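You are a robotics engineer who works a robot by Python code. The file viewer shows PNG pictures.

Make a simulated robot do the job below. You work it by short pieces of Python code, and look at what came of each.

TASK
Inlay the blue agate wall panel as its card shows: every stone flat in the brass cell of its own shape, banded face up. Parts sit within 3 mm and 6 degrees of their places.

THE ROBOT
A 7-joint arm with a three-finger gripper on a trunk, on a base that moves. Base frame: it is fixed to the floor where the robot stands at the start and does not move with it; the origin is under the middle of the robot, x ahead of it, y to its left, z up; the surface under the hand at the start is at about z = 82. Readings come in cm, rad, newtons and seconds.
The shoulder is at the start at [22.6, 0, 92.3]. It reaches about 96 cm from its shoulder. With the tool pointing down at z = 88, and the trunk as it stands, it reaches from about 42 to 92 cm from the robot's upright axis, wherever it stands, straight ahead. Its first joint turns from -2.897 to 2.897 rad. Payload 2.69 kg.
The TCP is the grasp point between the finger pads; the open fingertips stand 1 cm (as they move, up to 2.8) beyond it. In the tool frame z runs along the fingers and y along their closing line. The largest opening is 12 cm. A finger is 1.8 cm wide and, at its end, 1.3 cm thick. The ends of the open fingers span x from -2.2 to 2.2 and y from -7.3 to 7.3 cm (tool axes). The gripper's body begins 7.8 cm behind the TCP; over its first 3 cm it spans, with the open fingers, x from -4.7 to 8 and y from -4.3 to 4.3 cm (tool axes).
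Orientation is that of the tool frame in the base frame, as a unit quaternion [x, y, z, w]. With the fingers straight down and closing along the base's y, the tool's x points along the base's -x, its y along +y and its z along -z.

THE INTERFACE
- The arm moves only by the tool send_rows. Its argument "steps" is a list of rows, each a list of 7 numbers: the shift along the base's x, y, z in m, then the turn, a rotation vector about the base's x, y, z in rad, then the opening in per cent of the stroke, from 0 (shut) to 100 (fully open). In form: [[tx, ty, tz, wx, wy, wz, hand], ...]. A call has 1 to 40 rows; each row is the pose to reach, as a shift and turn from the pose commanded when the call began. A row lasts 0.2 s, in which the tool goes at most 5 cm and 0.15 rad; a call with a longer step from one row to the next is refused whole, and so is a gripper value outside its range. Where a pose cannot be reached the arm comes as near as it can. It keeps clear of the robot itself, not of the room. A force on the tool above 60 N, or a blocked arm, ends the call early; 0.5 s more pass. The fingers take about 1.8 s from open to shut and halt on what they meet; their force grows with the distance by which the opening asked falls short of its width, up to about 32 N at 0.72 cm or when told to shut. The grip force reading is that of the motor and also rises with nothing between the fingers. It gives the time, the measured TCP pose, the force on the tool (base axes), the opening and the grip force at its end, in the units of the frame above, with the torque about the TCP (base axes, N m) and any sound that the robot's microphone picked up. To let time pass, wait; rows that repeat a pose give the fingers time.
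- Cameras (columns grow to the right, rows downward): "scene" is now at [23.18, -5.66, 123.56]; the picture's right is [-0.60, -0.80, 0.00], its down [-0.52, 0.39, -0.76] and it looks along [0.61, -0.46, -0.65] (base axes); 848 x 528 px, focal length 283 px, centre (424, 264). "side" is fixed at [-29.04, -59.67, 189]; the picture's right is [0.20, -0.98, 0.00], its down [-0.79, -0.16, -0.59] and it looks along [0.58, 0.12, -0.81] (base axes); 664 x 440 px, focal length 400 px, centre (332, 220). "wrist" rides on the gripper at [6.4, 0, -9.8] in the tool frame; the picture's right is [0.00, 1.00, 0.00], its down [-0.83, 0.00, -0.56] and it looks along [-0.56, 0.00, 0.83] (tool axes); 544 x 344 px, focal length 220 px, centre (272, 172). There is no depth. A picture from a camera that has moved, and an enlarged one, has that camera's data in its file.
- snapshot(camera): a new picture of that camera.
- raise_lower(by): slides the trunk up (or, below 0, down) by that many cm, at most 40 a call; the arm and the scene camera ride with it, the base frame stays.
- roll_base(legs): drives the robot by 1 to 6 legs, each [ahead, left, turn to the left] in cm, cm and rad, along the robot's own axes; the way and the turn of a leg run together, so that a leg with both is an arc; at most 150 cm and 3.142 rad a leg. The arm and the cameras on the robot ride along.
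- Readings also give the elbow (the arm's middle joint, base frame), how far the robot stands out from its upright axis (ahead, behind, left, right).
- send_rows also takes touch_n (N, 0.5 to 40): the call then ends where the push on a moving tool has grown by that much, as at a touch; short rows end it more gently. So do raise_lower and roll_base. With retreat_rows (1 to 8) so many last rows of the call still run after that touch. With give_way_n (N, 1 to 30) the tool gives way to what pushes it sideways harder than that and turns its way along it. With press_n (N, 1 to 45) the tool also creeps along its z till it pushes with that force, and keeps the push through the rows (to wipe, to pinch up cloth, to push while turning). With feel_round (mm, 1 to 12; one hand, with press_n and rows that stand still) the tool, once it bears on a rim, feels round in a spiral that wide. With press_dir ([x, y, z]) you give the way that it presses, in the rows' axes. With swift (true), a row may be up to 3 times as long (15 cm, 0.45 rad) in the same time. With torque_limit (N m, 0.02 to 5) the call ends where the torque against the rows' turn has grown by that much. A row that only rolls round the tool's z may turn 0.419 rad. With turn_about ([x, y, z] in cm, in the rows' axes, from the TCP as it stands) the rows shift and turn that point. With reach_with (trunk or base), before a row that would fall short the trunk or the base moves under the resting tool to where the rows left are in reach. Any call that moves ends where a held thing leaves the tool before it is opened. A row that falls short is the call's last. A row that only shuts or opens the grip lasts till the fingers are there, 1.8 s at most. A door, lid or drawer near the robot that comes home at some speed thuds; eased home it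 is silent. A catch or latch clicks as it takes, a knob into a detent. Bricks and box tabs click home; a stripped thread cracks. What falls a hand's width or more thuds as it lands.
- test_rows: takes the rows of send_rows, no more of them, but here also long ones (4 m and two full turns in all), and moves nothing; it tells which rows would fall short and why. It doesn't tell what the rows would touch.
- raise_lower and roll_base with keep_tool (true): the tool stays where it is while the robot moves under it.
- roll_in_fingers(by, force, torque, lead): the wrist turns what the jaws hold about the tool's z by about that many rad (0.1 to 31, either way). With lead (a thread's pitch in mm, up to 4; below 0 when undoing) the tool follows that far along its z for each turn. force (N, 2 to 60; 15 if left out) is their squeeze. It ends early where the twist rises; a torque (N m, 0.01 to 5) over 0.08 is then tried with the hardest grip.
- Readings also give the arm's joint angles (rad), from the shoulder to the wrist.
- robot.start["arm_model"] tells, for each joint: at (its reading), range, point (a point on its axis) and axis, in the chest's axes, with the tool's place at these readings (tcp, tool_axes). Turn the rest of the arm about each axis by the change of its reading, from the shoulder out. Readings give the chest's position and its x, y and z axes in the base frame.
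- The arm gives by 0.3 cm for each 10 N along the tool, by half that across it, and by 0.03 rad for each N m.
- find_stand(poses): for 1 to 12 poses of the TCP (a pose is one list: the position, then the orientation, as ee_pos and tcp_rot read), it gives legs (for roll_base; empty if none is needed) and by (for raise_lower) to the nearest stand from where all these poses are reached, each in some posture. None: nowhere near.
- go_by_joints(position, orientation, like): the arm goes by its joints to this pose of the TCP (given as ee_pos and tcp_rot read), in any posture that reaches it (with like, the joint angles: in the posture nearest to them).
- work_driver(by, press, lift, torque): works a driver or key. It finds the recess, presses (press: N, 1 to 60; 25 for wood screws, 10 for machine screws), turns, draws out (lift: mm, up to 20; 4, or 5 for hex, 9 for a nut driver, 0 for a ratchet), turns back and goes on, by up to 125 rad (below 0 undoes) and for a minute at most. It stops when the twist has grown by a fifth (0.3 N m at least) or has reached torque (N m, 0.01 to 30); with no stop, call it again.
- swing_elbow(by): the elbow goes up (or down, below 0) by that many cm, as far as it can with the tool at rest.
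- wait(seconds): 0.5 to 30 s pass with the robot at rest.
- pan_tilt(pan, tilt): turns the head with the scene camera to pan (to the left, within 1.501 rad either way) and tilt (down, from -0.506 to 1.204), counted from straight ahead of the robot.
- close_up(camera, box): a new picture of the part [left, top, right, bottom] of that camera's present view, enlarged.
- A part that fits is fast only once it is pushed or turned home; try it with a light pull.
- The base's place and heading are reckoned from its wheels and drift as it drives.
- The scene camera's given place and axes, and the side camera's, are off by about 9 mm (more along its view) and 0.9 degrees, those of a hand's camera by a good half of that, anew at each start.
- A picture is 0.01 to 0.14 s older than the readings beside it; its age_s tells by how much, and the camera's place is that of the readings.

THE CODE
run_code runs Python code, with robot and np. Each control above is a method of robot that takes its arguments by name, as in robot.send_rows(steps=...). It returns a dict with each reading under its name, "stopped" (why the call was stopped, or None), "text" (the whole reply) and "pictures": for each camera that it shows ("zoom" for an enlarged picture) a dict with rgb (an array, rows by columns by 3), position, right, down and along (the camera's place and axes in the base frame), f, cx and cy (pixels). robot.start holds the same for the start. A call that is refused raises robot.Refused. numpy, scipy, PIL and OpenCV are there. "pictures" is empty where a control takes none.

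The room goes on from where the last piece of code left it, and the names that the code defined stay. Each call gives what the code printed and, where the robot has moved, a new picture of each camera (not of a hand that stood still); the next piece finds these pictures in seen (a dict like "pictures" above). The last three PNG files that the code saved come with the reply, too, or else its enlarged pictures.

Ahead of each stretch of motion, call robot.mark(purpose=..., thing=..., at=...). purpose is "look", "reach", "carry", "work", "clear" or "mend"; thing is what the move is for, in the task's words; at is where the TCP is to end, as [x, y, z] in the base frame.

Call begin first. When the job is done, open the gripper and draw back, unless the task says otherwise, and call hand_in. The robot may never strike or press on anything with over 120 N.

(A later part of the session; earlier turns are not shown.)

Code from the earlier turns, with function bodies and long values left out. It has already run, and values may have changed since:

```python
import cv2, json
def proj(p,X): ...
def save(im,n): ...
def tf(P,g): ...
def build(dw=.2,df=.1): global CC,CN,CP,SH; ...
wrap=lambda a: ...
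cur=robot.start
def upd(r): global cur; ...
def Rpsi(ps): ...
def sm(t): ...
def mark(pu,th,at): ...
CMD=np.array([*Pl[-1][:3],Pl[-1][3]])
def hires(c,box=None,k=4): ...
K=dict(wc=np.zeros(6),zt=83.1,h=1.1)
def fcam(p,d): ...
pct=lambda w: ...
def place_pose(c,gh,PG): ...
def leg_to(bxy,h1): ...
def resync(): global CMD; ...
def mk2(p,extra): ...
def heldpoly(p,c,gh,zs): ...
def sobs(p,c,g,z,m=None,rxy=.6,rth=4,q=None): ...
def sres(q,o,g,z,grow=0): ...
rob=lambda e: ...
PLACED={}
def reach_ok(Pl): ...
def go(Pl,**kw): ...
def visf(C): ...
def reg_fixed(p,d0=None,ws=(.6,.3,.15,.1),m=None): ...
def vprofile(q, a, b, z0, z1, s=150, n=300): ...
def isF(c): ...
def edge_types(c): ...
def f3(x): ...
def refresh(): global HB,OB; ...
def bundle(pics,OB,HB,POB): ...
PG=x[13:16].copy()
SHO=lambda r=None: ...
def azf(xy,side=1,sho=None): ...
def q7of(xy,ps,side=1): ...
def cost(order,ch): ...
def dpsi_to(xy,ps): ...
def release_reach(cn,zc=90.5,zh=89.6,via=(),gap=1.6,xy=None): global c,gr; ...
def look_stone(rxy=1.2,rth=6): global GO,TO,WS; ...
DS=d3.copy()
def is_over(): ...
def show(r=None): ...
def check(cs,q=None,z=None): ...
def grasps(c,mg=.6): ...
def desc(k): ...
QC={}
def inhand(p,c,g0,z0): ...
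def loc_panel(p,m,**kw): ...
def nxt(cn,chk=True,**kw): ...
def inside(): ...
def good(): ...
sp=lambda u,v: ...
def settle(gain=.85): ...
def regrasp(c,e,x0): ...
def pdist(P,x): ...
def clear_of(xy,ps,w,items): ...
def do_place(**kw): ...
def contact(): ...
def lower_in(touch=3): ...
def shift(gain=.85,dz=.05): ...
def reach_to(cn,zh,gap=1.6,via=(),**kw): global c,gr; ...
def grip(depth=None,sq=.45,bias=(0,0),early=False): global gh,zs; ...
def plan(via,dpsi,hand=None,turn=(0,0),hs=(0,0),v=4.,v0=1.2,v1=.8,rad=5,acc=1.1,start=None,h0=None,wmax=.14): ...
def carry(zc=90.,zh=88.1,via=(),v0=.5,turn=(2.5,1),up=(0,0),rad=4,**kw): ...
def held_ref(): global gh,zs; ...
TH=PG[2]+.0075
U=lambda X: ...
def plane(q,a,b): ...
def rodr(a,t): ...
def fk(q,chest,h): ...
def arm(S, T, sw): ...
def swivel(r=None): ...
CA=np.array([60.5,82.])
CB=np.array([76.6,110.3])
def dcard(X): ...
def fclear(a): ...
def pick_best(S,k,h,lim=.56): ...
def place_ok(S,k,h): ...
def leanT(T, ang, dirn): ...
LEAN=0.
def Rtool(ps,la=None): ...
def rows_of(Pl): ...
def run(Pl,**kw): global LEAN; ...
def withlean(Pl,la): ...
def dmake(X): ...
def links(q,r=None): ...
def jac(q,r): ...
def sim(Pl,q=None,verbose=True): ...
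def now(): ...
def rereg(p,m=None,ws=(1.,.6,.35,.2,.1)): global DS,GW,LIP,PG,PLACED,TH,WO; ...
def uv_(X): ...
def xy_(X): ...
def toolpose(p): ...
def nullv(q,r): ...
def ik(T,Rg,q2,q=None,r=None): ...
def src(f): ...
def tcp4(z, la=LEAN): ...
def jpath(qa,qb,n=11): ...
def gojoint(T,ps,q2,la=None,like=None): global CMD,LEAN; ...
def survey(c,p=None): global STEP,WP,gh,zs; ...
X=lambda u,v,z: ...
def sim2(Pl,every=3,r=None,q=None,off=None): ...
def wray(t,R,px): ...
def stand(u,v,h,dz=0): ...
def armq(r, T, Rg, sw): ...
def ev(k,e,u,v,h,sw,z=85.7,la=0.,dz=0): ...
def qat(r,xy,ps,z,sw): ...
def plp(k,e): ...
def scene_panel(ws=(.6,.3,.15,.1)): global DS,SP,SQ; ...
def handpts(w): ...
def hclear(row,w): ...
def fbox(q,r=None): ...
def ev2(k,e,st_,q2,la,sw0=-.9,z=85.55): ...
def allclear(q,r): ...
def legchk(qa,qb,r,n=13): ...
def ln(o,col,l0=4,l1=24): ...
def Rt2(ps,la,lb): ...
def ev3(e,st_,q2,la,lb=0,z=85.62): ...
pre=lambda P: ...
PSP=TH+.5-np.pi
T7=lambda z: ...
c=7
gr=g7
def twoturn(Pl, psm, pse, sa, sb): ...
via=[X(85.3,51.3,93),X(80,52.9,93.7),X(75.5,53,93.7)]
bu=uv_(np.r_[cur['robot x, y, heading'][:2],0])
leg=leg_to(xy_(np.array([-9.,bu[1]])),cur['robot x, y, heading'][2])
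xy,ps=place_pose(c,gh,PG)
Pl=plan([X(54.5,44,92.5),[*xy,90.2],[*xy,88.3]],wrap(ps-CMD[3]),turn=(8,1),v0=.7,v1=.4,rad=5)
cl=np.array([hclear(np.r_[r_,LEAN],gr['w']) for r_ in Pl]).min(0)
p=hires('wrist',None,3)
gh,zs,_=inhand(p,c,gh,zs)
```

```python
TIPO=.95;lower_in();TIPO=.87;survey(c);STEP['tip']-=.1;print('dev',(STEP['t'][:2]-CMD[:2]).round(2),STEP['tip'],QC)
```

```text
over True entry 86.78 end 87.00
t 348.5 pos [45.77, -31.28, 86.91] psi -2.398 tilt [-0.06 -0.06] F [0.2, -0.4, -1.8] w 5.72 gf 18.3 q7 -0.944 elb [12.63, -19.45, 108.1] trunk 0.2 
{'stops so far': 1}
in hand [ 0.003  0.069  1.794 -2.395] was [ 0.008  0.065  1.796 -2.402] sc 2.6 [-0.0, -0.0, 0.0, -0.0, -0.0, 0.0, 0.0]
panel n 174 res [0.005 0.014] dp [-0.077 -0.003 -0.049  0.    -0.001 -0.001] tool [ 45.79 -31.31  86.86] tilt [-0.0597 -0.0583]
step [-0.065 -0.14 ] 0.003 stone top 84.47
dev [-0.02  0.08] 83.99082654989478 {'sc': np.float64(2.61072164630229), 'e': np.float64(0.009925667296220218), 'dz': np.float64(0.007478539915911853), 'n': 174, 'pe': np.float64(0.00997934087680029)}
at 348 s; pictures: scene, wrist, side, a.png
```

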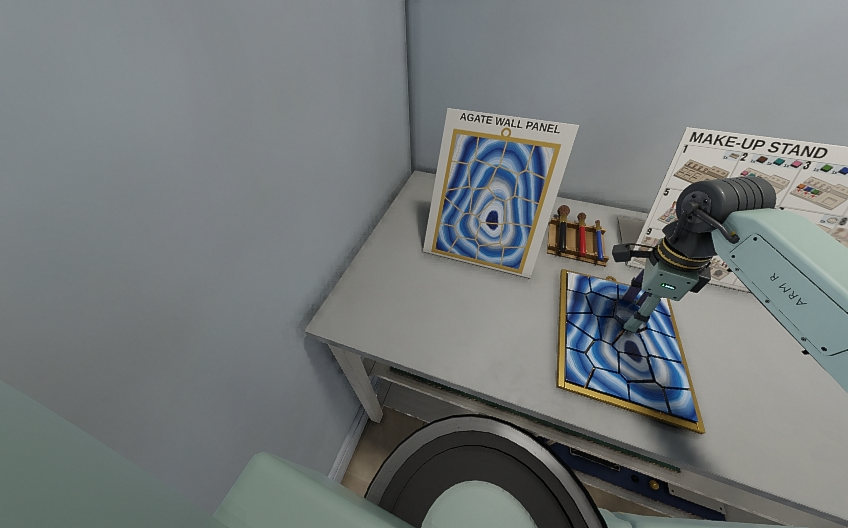

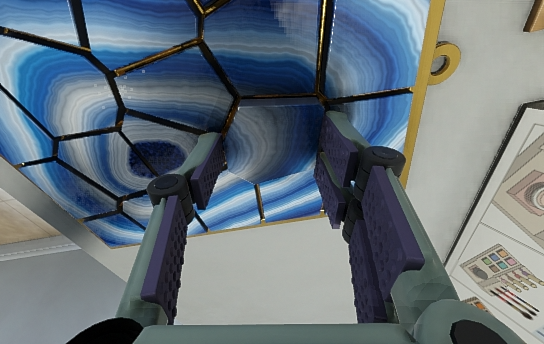

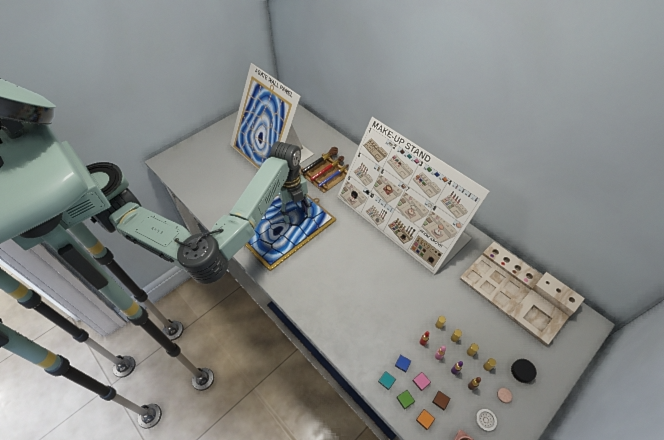

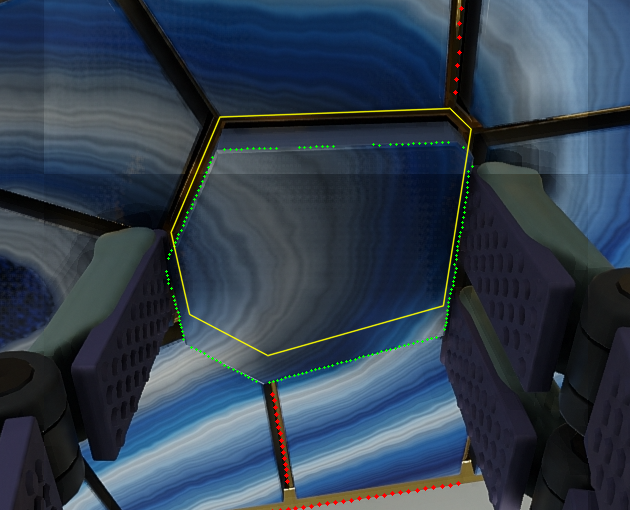

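```python
shift(gain=.75,dz=-.14);STEP['tip']-=.1;print('dev',(STEP['t'][:2]-CMD[:2]).round(2),STEP['tip'],QC,cur['force'])
```

```text
t 349.0 pos [45.73, -31.41, 86.76] psi -2.398 tilt [-0.06 -0.06] F [-0.3, 0.6, -1.1] w 5.72 gf 18.6 q7 -0.951 elb [12.7, -19.43, 108.03] trunk 0.2 
{'stops so far': 1}
in hand [ 0.003  0.067  1.795 -2.393] was [ 0.003  0.069  1.794 -2.395] sc 2.8 [0.0, -0.01, 0.0, 0.0, -0.0, 0.01, 0.0]
panel n 178 res [0.006 0.018] dp [-0.036  0.046 -0.067 -0.    -0.    -0.002] tool [ 45.65 -31.52  86.7 ] tilt [-0.0598 -0.0584]
step [0.076 0.07 ] 0.0021 stone top 84.31
dev [-0.11 -0.02] 83.82743433591078 {'sc': np.float64(2.7532560133027575), 'e': np.float64(0.013031435974946945), 'dz': np.float64(0.0012728245290376528), 'n': 178, 'pe': np.float64(0.010431893219335762)} [-0.3, 0.6, -1.1]
at 349 s; pictures: scene, wrist, side, a.png
```

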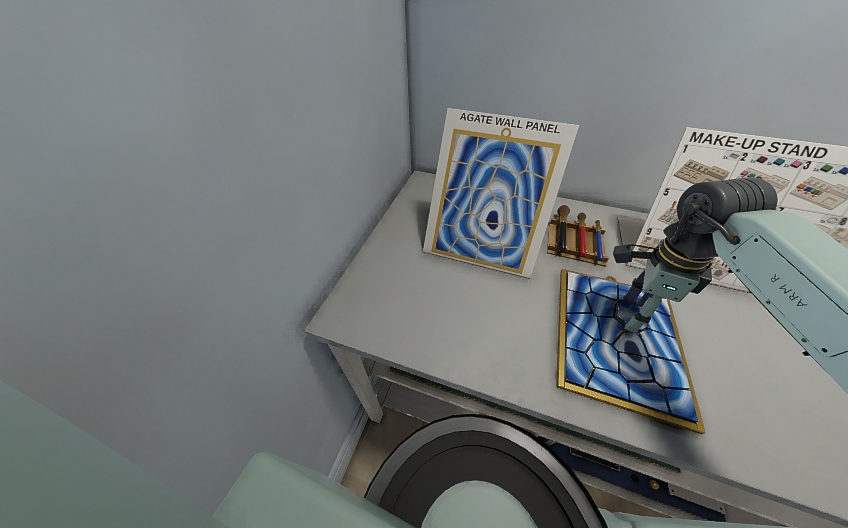

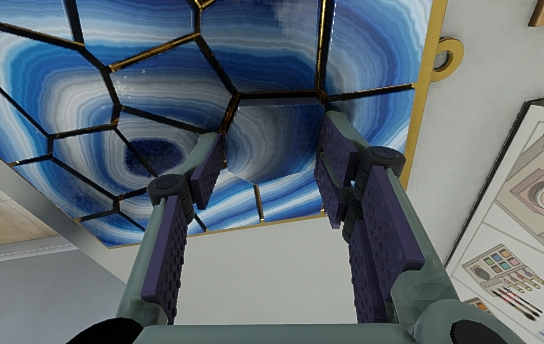

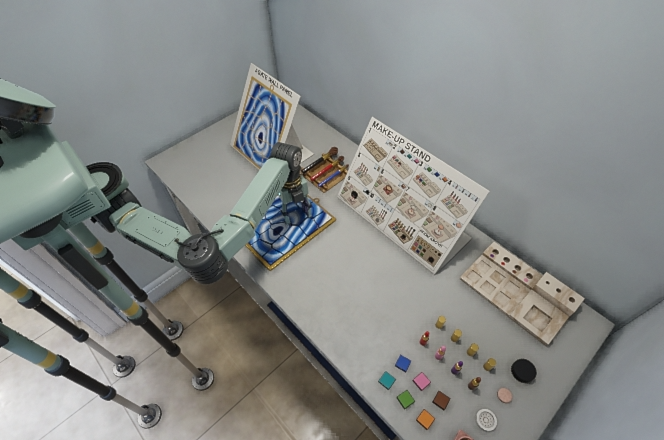

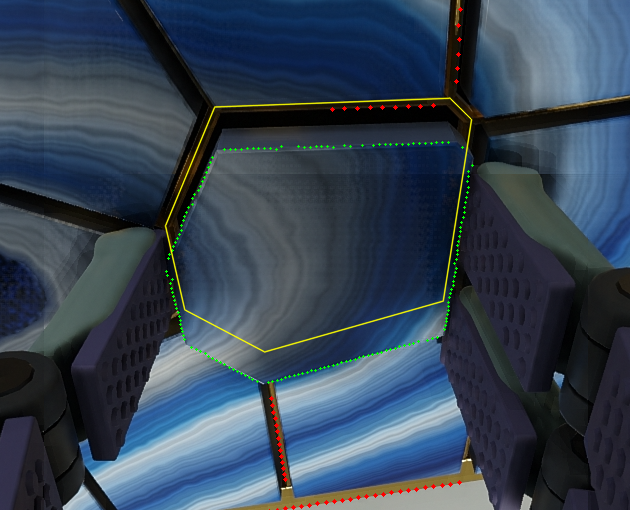

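```python
shift(gain=.5,dz=0.);STEP['tip']-=.1;print('dev',(STEP['t'][:2]-CMD[:2]).round(2),STEP['tip'],QC,cur['force'])
```

```text
t 349.3 pos [45.81, -31.44, 86.64] psi -2.398 tilt [-0.06 -0.06] F [-0.1, 0.2, -0.1] w 5.72 gf 18.0 q7 -0.948 elb [12.69, -19.32, 107.64] trunk 0.2 
{'stops so far': 1}
in hand [ 2.000e-03  6.800e-02  1.795e+00 -2.392e+00] was [ 0.003  0.067  1.795 -2.393] sc 2.7 [0.0, -0.01, 0.0, 0.0, -0.0, 0.0, 0.0]
panel n 172 res [0.006 0.015] dp [-0.077  0.023 -0.012  0.001 -0.001 -0.003] tool [ 45.73 -31.48  86.69] tilt [-0.0598 -0.0585]
step [-0.005  0.028] 0.003 stone top 84.30
dev [-0.07 -0.01] 83.82222040343255 {'sc': np.float64(2.6997995226240934), 'e': np.float64(0.011968761123776593), 'dz': np.float64(0.0010982158847161472), 'n': 172, 'pe': np.float64(0.009613418807465145)} [-0.1, 0.2, -0.1]
at 349 s; pictures: scene, wrist, side, a.png
```

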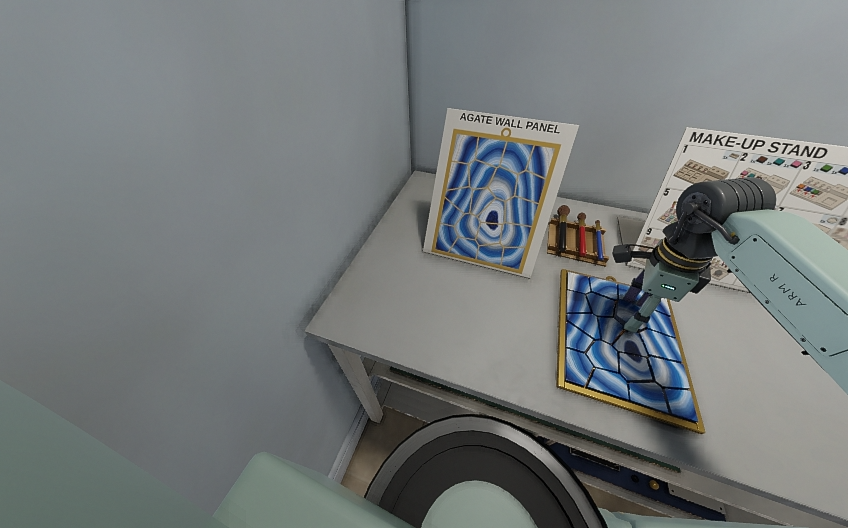

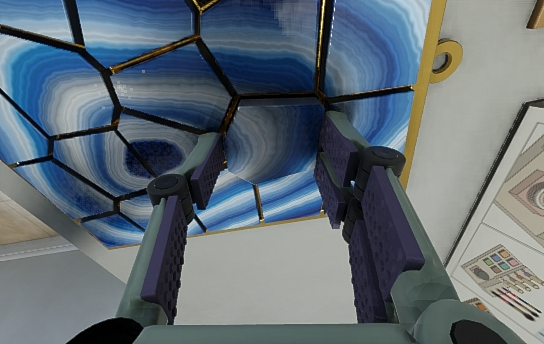

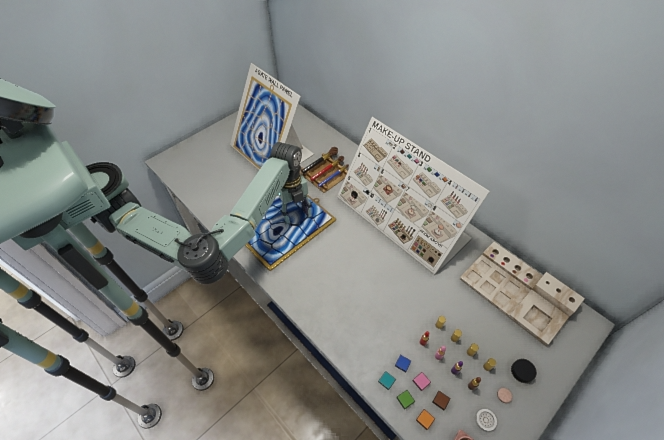

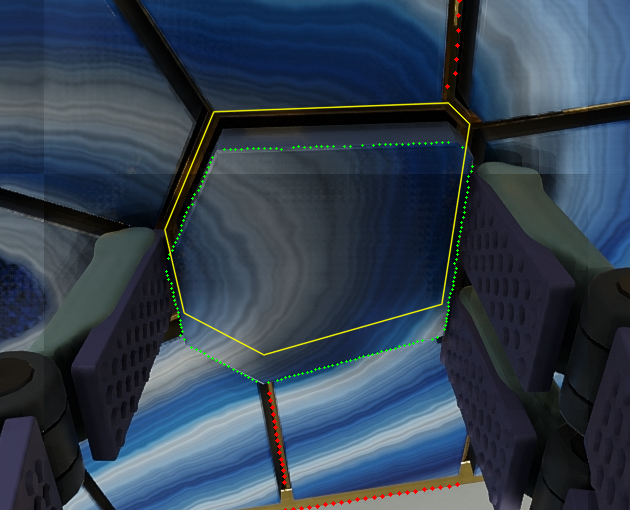

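```python
st=CMD.copy();h0=pct(cur['grip_width']+.6);Z=X(50,-19,100)
P1=withlean(plan([[*st[:2],92],Z],0.,hand=90.,hs=(3,1),v0=.5,h0=h0,rad=4),0.);P1[:,5]=LEAN*(1-sm(np.clip((np.arange(len(P1))-1)/(len(P1)-2),0,1)));sim2(P1,0);reach_ok(P1)
mark('clear','stone for cell 7',Z);run(np.array([np.r_[st,h0]]));PLACED[7]=np.r_[tf(CC[7],PG),PG[2]];run(P1);now();HT=(np.zeros(3),Rpsi(0))
ims=check(list(range(1,21)));save(np.vstack([np.hstack([cv2.resize(i,(264,264),interpolation=cv2.INTER_AREA) for i in ims[k:k+5]]) for k in range(0,20,5)]),'a.png');save(SP['rgb'],'b.png')
```

```text
min {'fore': 25.2, 'foreM': 28.9, 'elb': 54.5, 'wrist': 25.2, 'hand': 12.6, 'Ez': 108.4}
t 349.9 pos [45.81, -31.44, 86.64] psi -2.398 tilt [-0.06 -0.06] F [0.0, -0.3, 1.4] w 6.28 gf 0.0 q7 -0.948 elb [12.69, -19.32, 107.64] trunk 0.2 
{'stops so far': 1}
t 352.1 pos [30.66, -43.72, 99.85] psi -2.396 tilt [0.    0.004] F [0.6, 0.8, 0.5] w 10.79 gf 0.1 q7 -1.545 elb [8.85, -16.77, 113.66] trunk 0.2 
{'stops so far': 1}
now {'fore': 48.21, 'foreM': 40.22, 'elb': 60.36, 'wrist': 40.22, 'hand': 27.75, 'Ez': 113.39, 'q2': 1.83} uv [ 49.9 -18.9  99.8] sw -1.57 [1.506, 1.833, -1.365, 1.319, -1.356, 1.831, -1.545]
reg [-0.394  0.276  0.164  0.001 -0.001 -0.002] 448 [0.003 0.009]
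placed 1 off [-0.07 -0.06] deg 0.6 sc 3.6 grow 0.024 [-0.01, 0.02, -0.01, 0.01, 0.0]
placed 2 off [0.09 0.01] deg -0.2 sc 2.7 grow 0.011 [-0.0, 0.02, 0.0, -0.0, 0.01]
placed 3 off [0.03 0.07] deg -0.1 sc 2.8 grow 0.020 [0.01, -0.0, -0.01, 0.01, -0.01]
placed 4 off [-0.03 -0.07] deg 0.3 sc 2.9 grow 0.004 [0.02, -0.0, 0.01, -0.01]
placed 5 off [0.06 0.02] deg 0.5 sc 3.5 grow 0.013 [-0.02, 0.01, -0.02, 0.01]
placed 6 off [-0.07 -0.02] deg 1.1 sc 2.9 grow 0.002 [0.04, 0.01, -0.02, 0.0, 0.02, -0.01]
placed 7 off [0.02 0.  ] deg -1.3 sc 3.6 grow 0.012 [0.01, -0.0, 0.0, -0.0, 0.01, 0.01, -0.01]
placed 8 off [0.01 0.08] deg 0.3 sc 2.7 grow 0.003 [-0.01, 0.0, -0.01, -0.01, 0.01]
placed 9 off [ 0.07 -0.12] deg -0.0 sc 2.9 grow -0.009 [-0.0, 0.04, -0.0, -0.01, 0.0, None]
placed 10 off [-0.03 -0.03] deg 0.7 sc 3.2 grow -0.005 [0.06, 0.0, -0.01, 0.01, -0.0]
placed 11 off [-0.05 -0.02] deg 0.4 sc 3.1 grow -0.008 [0.06, -0.01, 0.02, 0.0, -0.01, 0.0]
placed 12 off [0.05 0.05] deg -0.2 sc 3.3 grow 0.008 [-0.02, 0.01, -0.01, -0.01, 0.01]
placed 13 off [ 0.02 -0.05] deg 0.4 sc 3.7 grow 0.010 [-0.01, 0.0, 0.0, 0.0]
placed 14 off [-0.04  0.01] deg 0.6 sc 3.0 grow 0.012 [0.01, -0.0, -0.0, 0.0, 0.0, 0.01, -0.01]
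placed 15 off [0.08 0.06] deg 0.0 sc 3.5 grow 0.006 [-0.05, -0.0, 0.0, -0.01, 0.01]
placed 16 off [ 0.04 -0.03] deg 0.3 sc 3.3 grow 0.016 [0.0, 0.01, -0.0, 0.0, -0.0, -0.01]
placed 17 off [ 0.03 -0.02] deg 0.2 sc 4.3 grow 0.012 [-0.05, -0.0, 0.02, -0.01, 0.0]
placed 18 off [ 0.07 -0.1 ] deg 0.0 sc 4.4 grow -0.002 [-0.0, 0.01, 0.0, -0.01, 0.01]
placed 19 off [ 0.01 -0.01] deg -1.3 sc 3.8 grow 0.008 [-0.0, 0.0, -0.01, -0.0, 0.0]
placed 20 off [ 0.05 -0.01] deg 0.1 sc 3.5 grow 0.014 [0.01, -0.0, 0.0, -0.0]
at 352 s; pictures: scene, wrist, side, a.png, b.png
```

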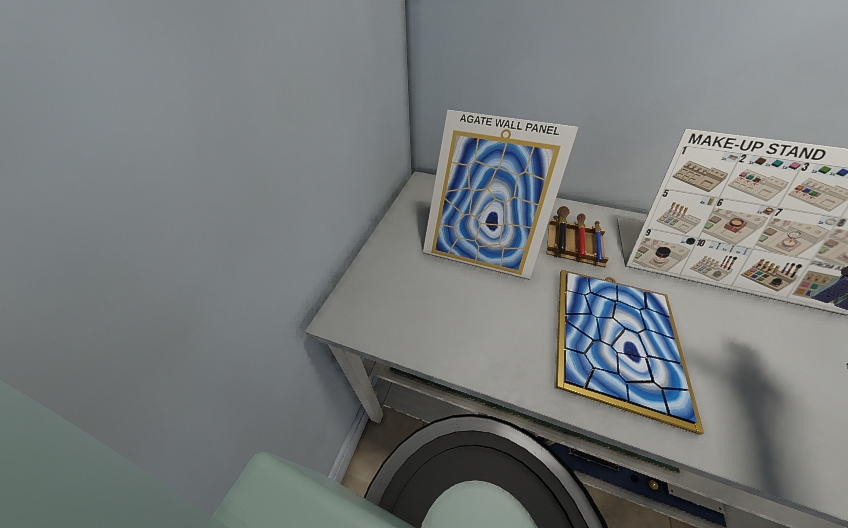

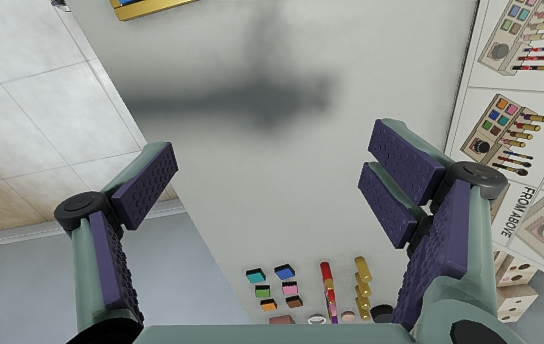

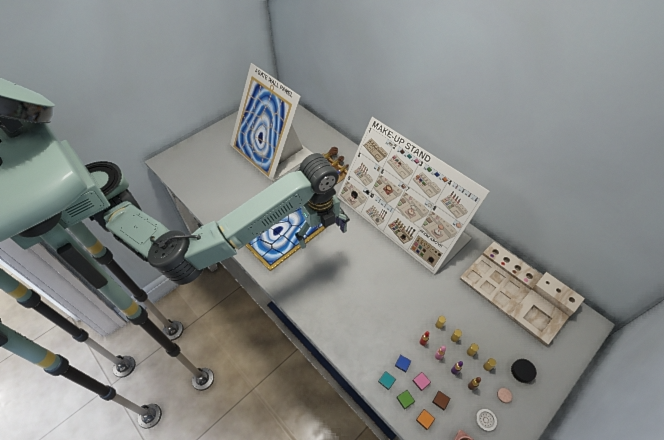

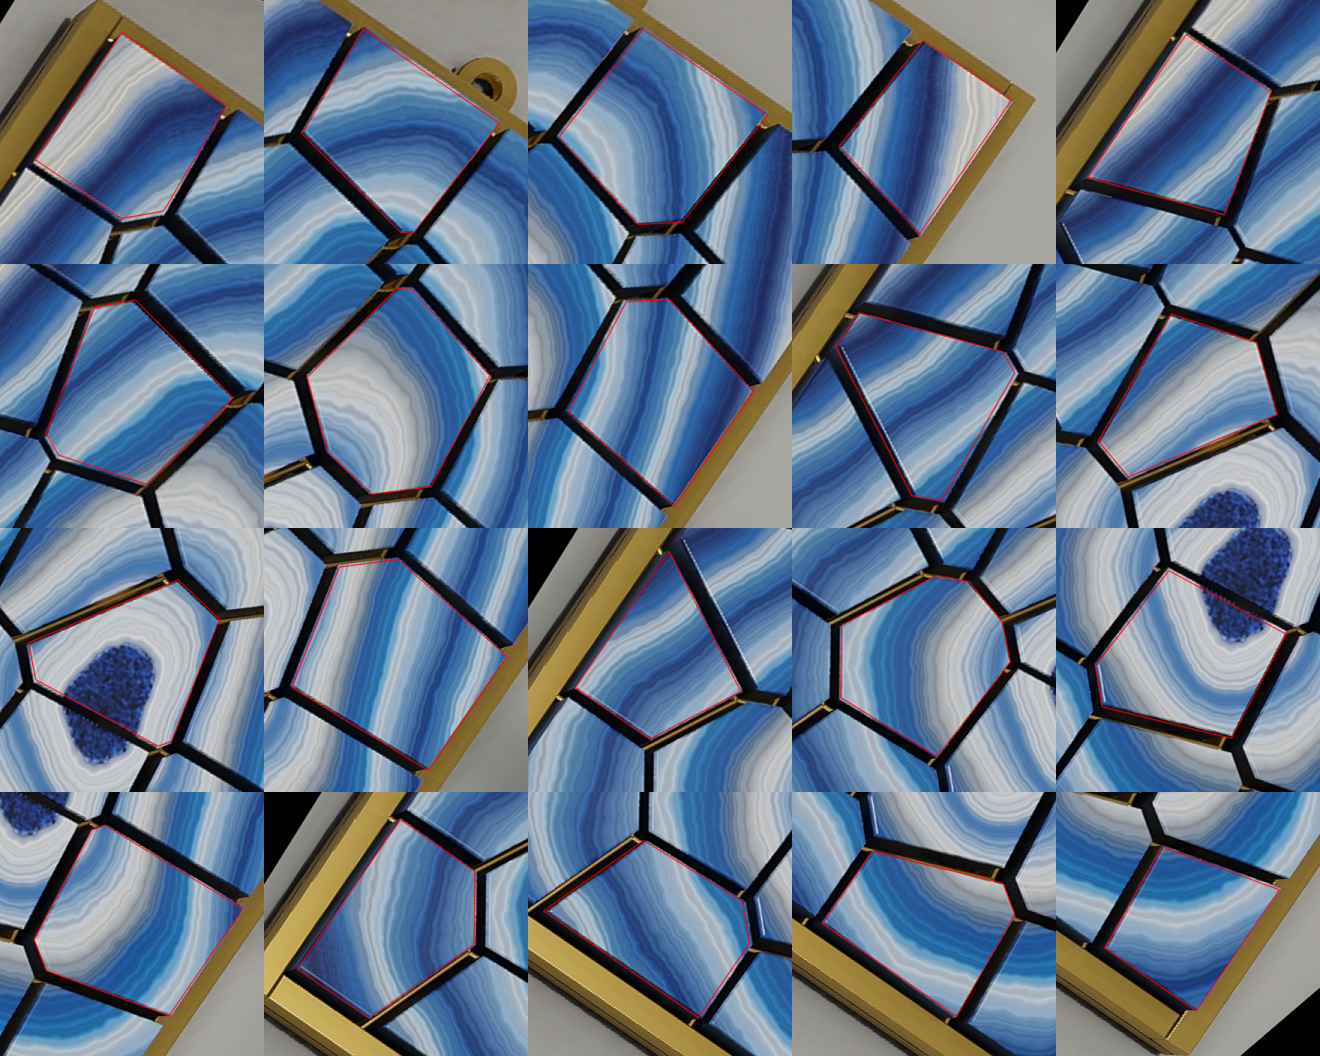

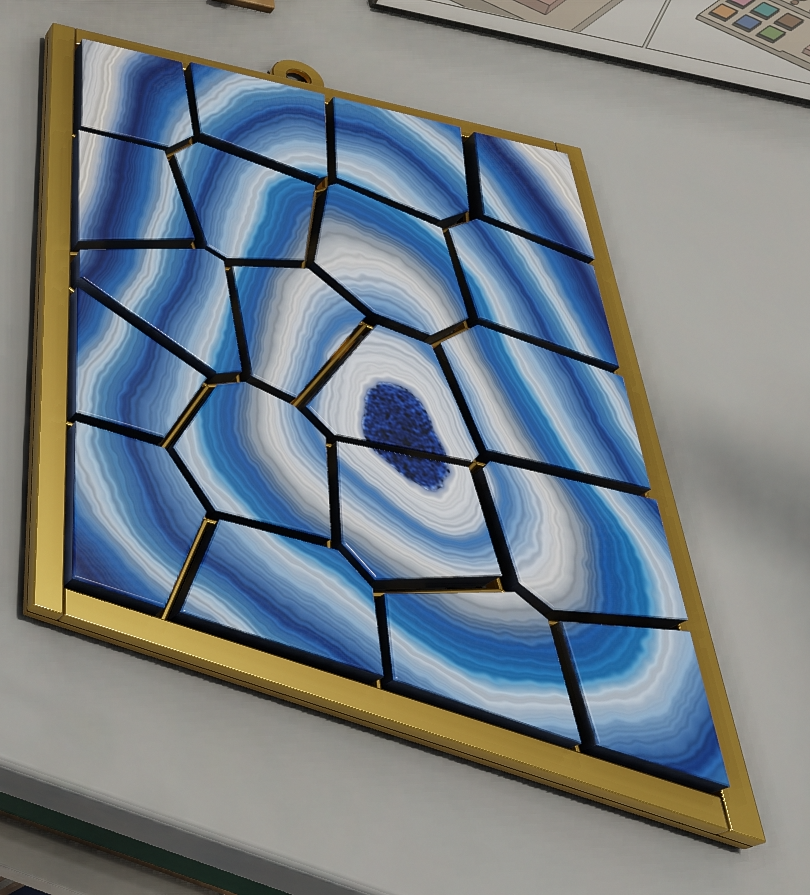

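```python
z=K['zw']+K['top'];n=26
gx,gy=np.meshgrid(np.linspace(-11.5,11.5,23*n),np.linspace(14.5,-14.5,29*n))
pc=uv_(np.r_[PG[:2],0])[:2];Pw=np.array([xy_(pc+[b,-a]) for a,b in((0,0),(1,0),(0,1))]);W=Pw[0]+gx[...,None]*(Pw[1]-Pw[0])+gy[...,None]*(Pw[2]-Pw[0])
u=proj(SQ,np.c_[W.reshape(-1,2),np.full(gx.size,z)]).reshape(*gx.shape,2).astype(np.float32)-.5;A=cv2.remap(SQ['rgb'],u[...,0],u[...,1],cv2.INTER_LINEAR)
cq=fcam(hires('scene',[415,100,590,285],4),DS);s,v=np.meshgrid(np.linspace(1,0,29*n),np.linspace(45.35,18.9,23*n),indexing='ij')
e=CA+s[...,None]*(CB-CA);o=xy_(np.zeros(2));eu=xy_(np.array([1.,0]))-o;ev_=xy_(np.array([0,1.]))-o
W=np.concatenate([o+e[...,:1]*eu+v[...,None]*ev_,e[...,1:]],-1);u=proj(cq,W.reshape(-1,3)).reshape(*s.shape,2).astype(np.float32)-.5;B=cv2.remap(cq['rgb'],u[...,0],u[...,1],cv2.INTER_LINEAR)
save(np.hstack([A,B]),'a.png')
s0=robot.start['pictures']['side']['rgb'];s1=robot.snapshot(camera='side')['pictures']['side']['rgb'];save(np.hstack([s0,s1]),'b.png')
```

```text
at 352 s; pictures: a.png, b.png
```

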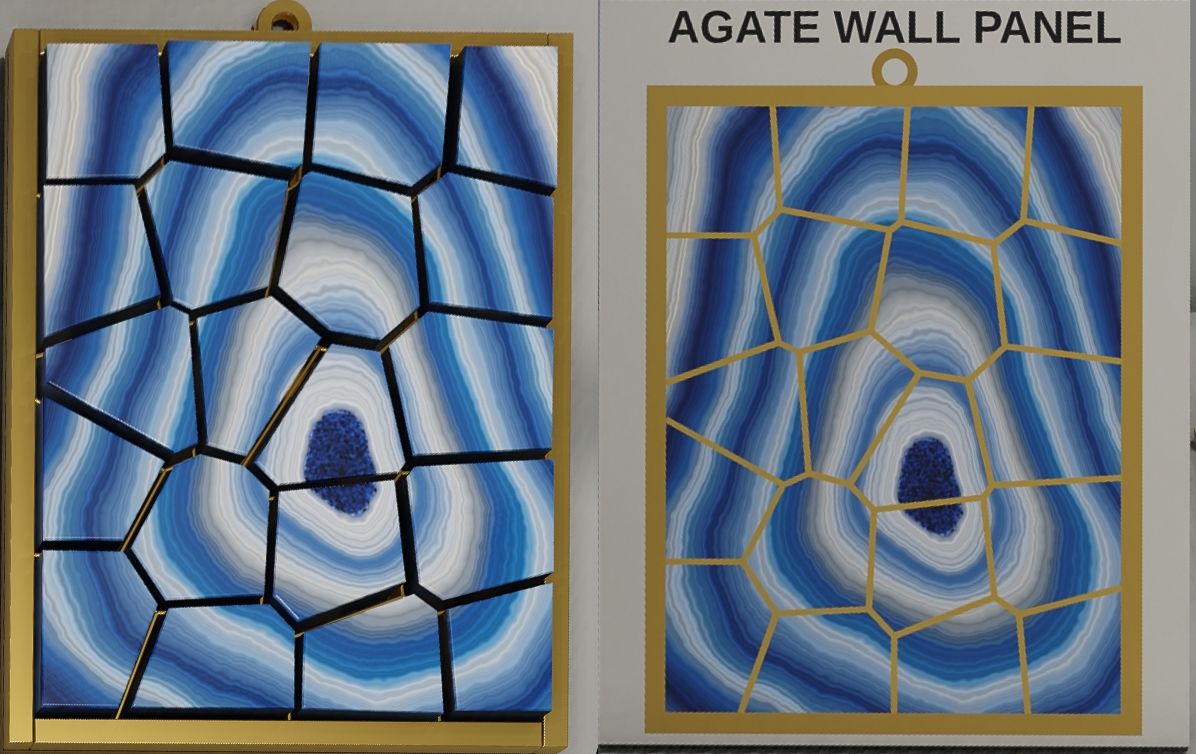

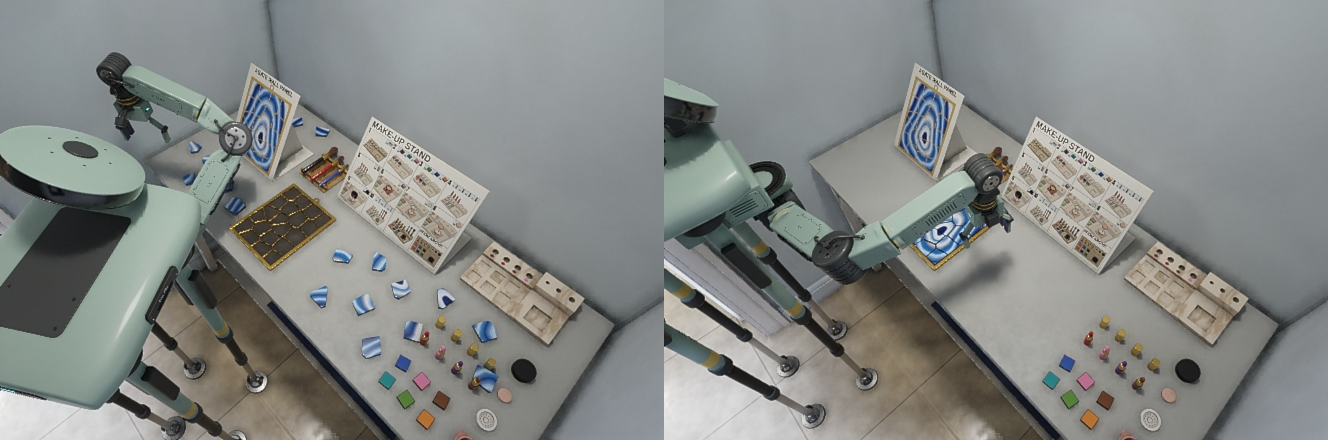

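Request:
hand_in()

```text
Handed in.
```

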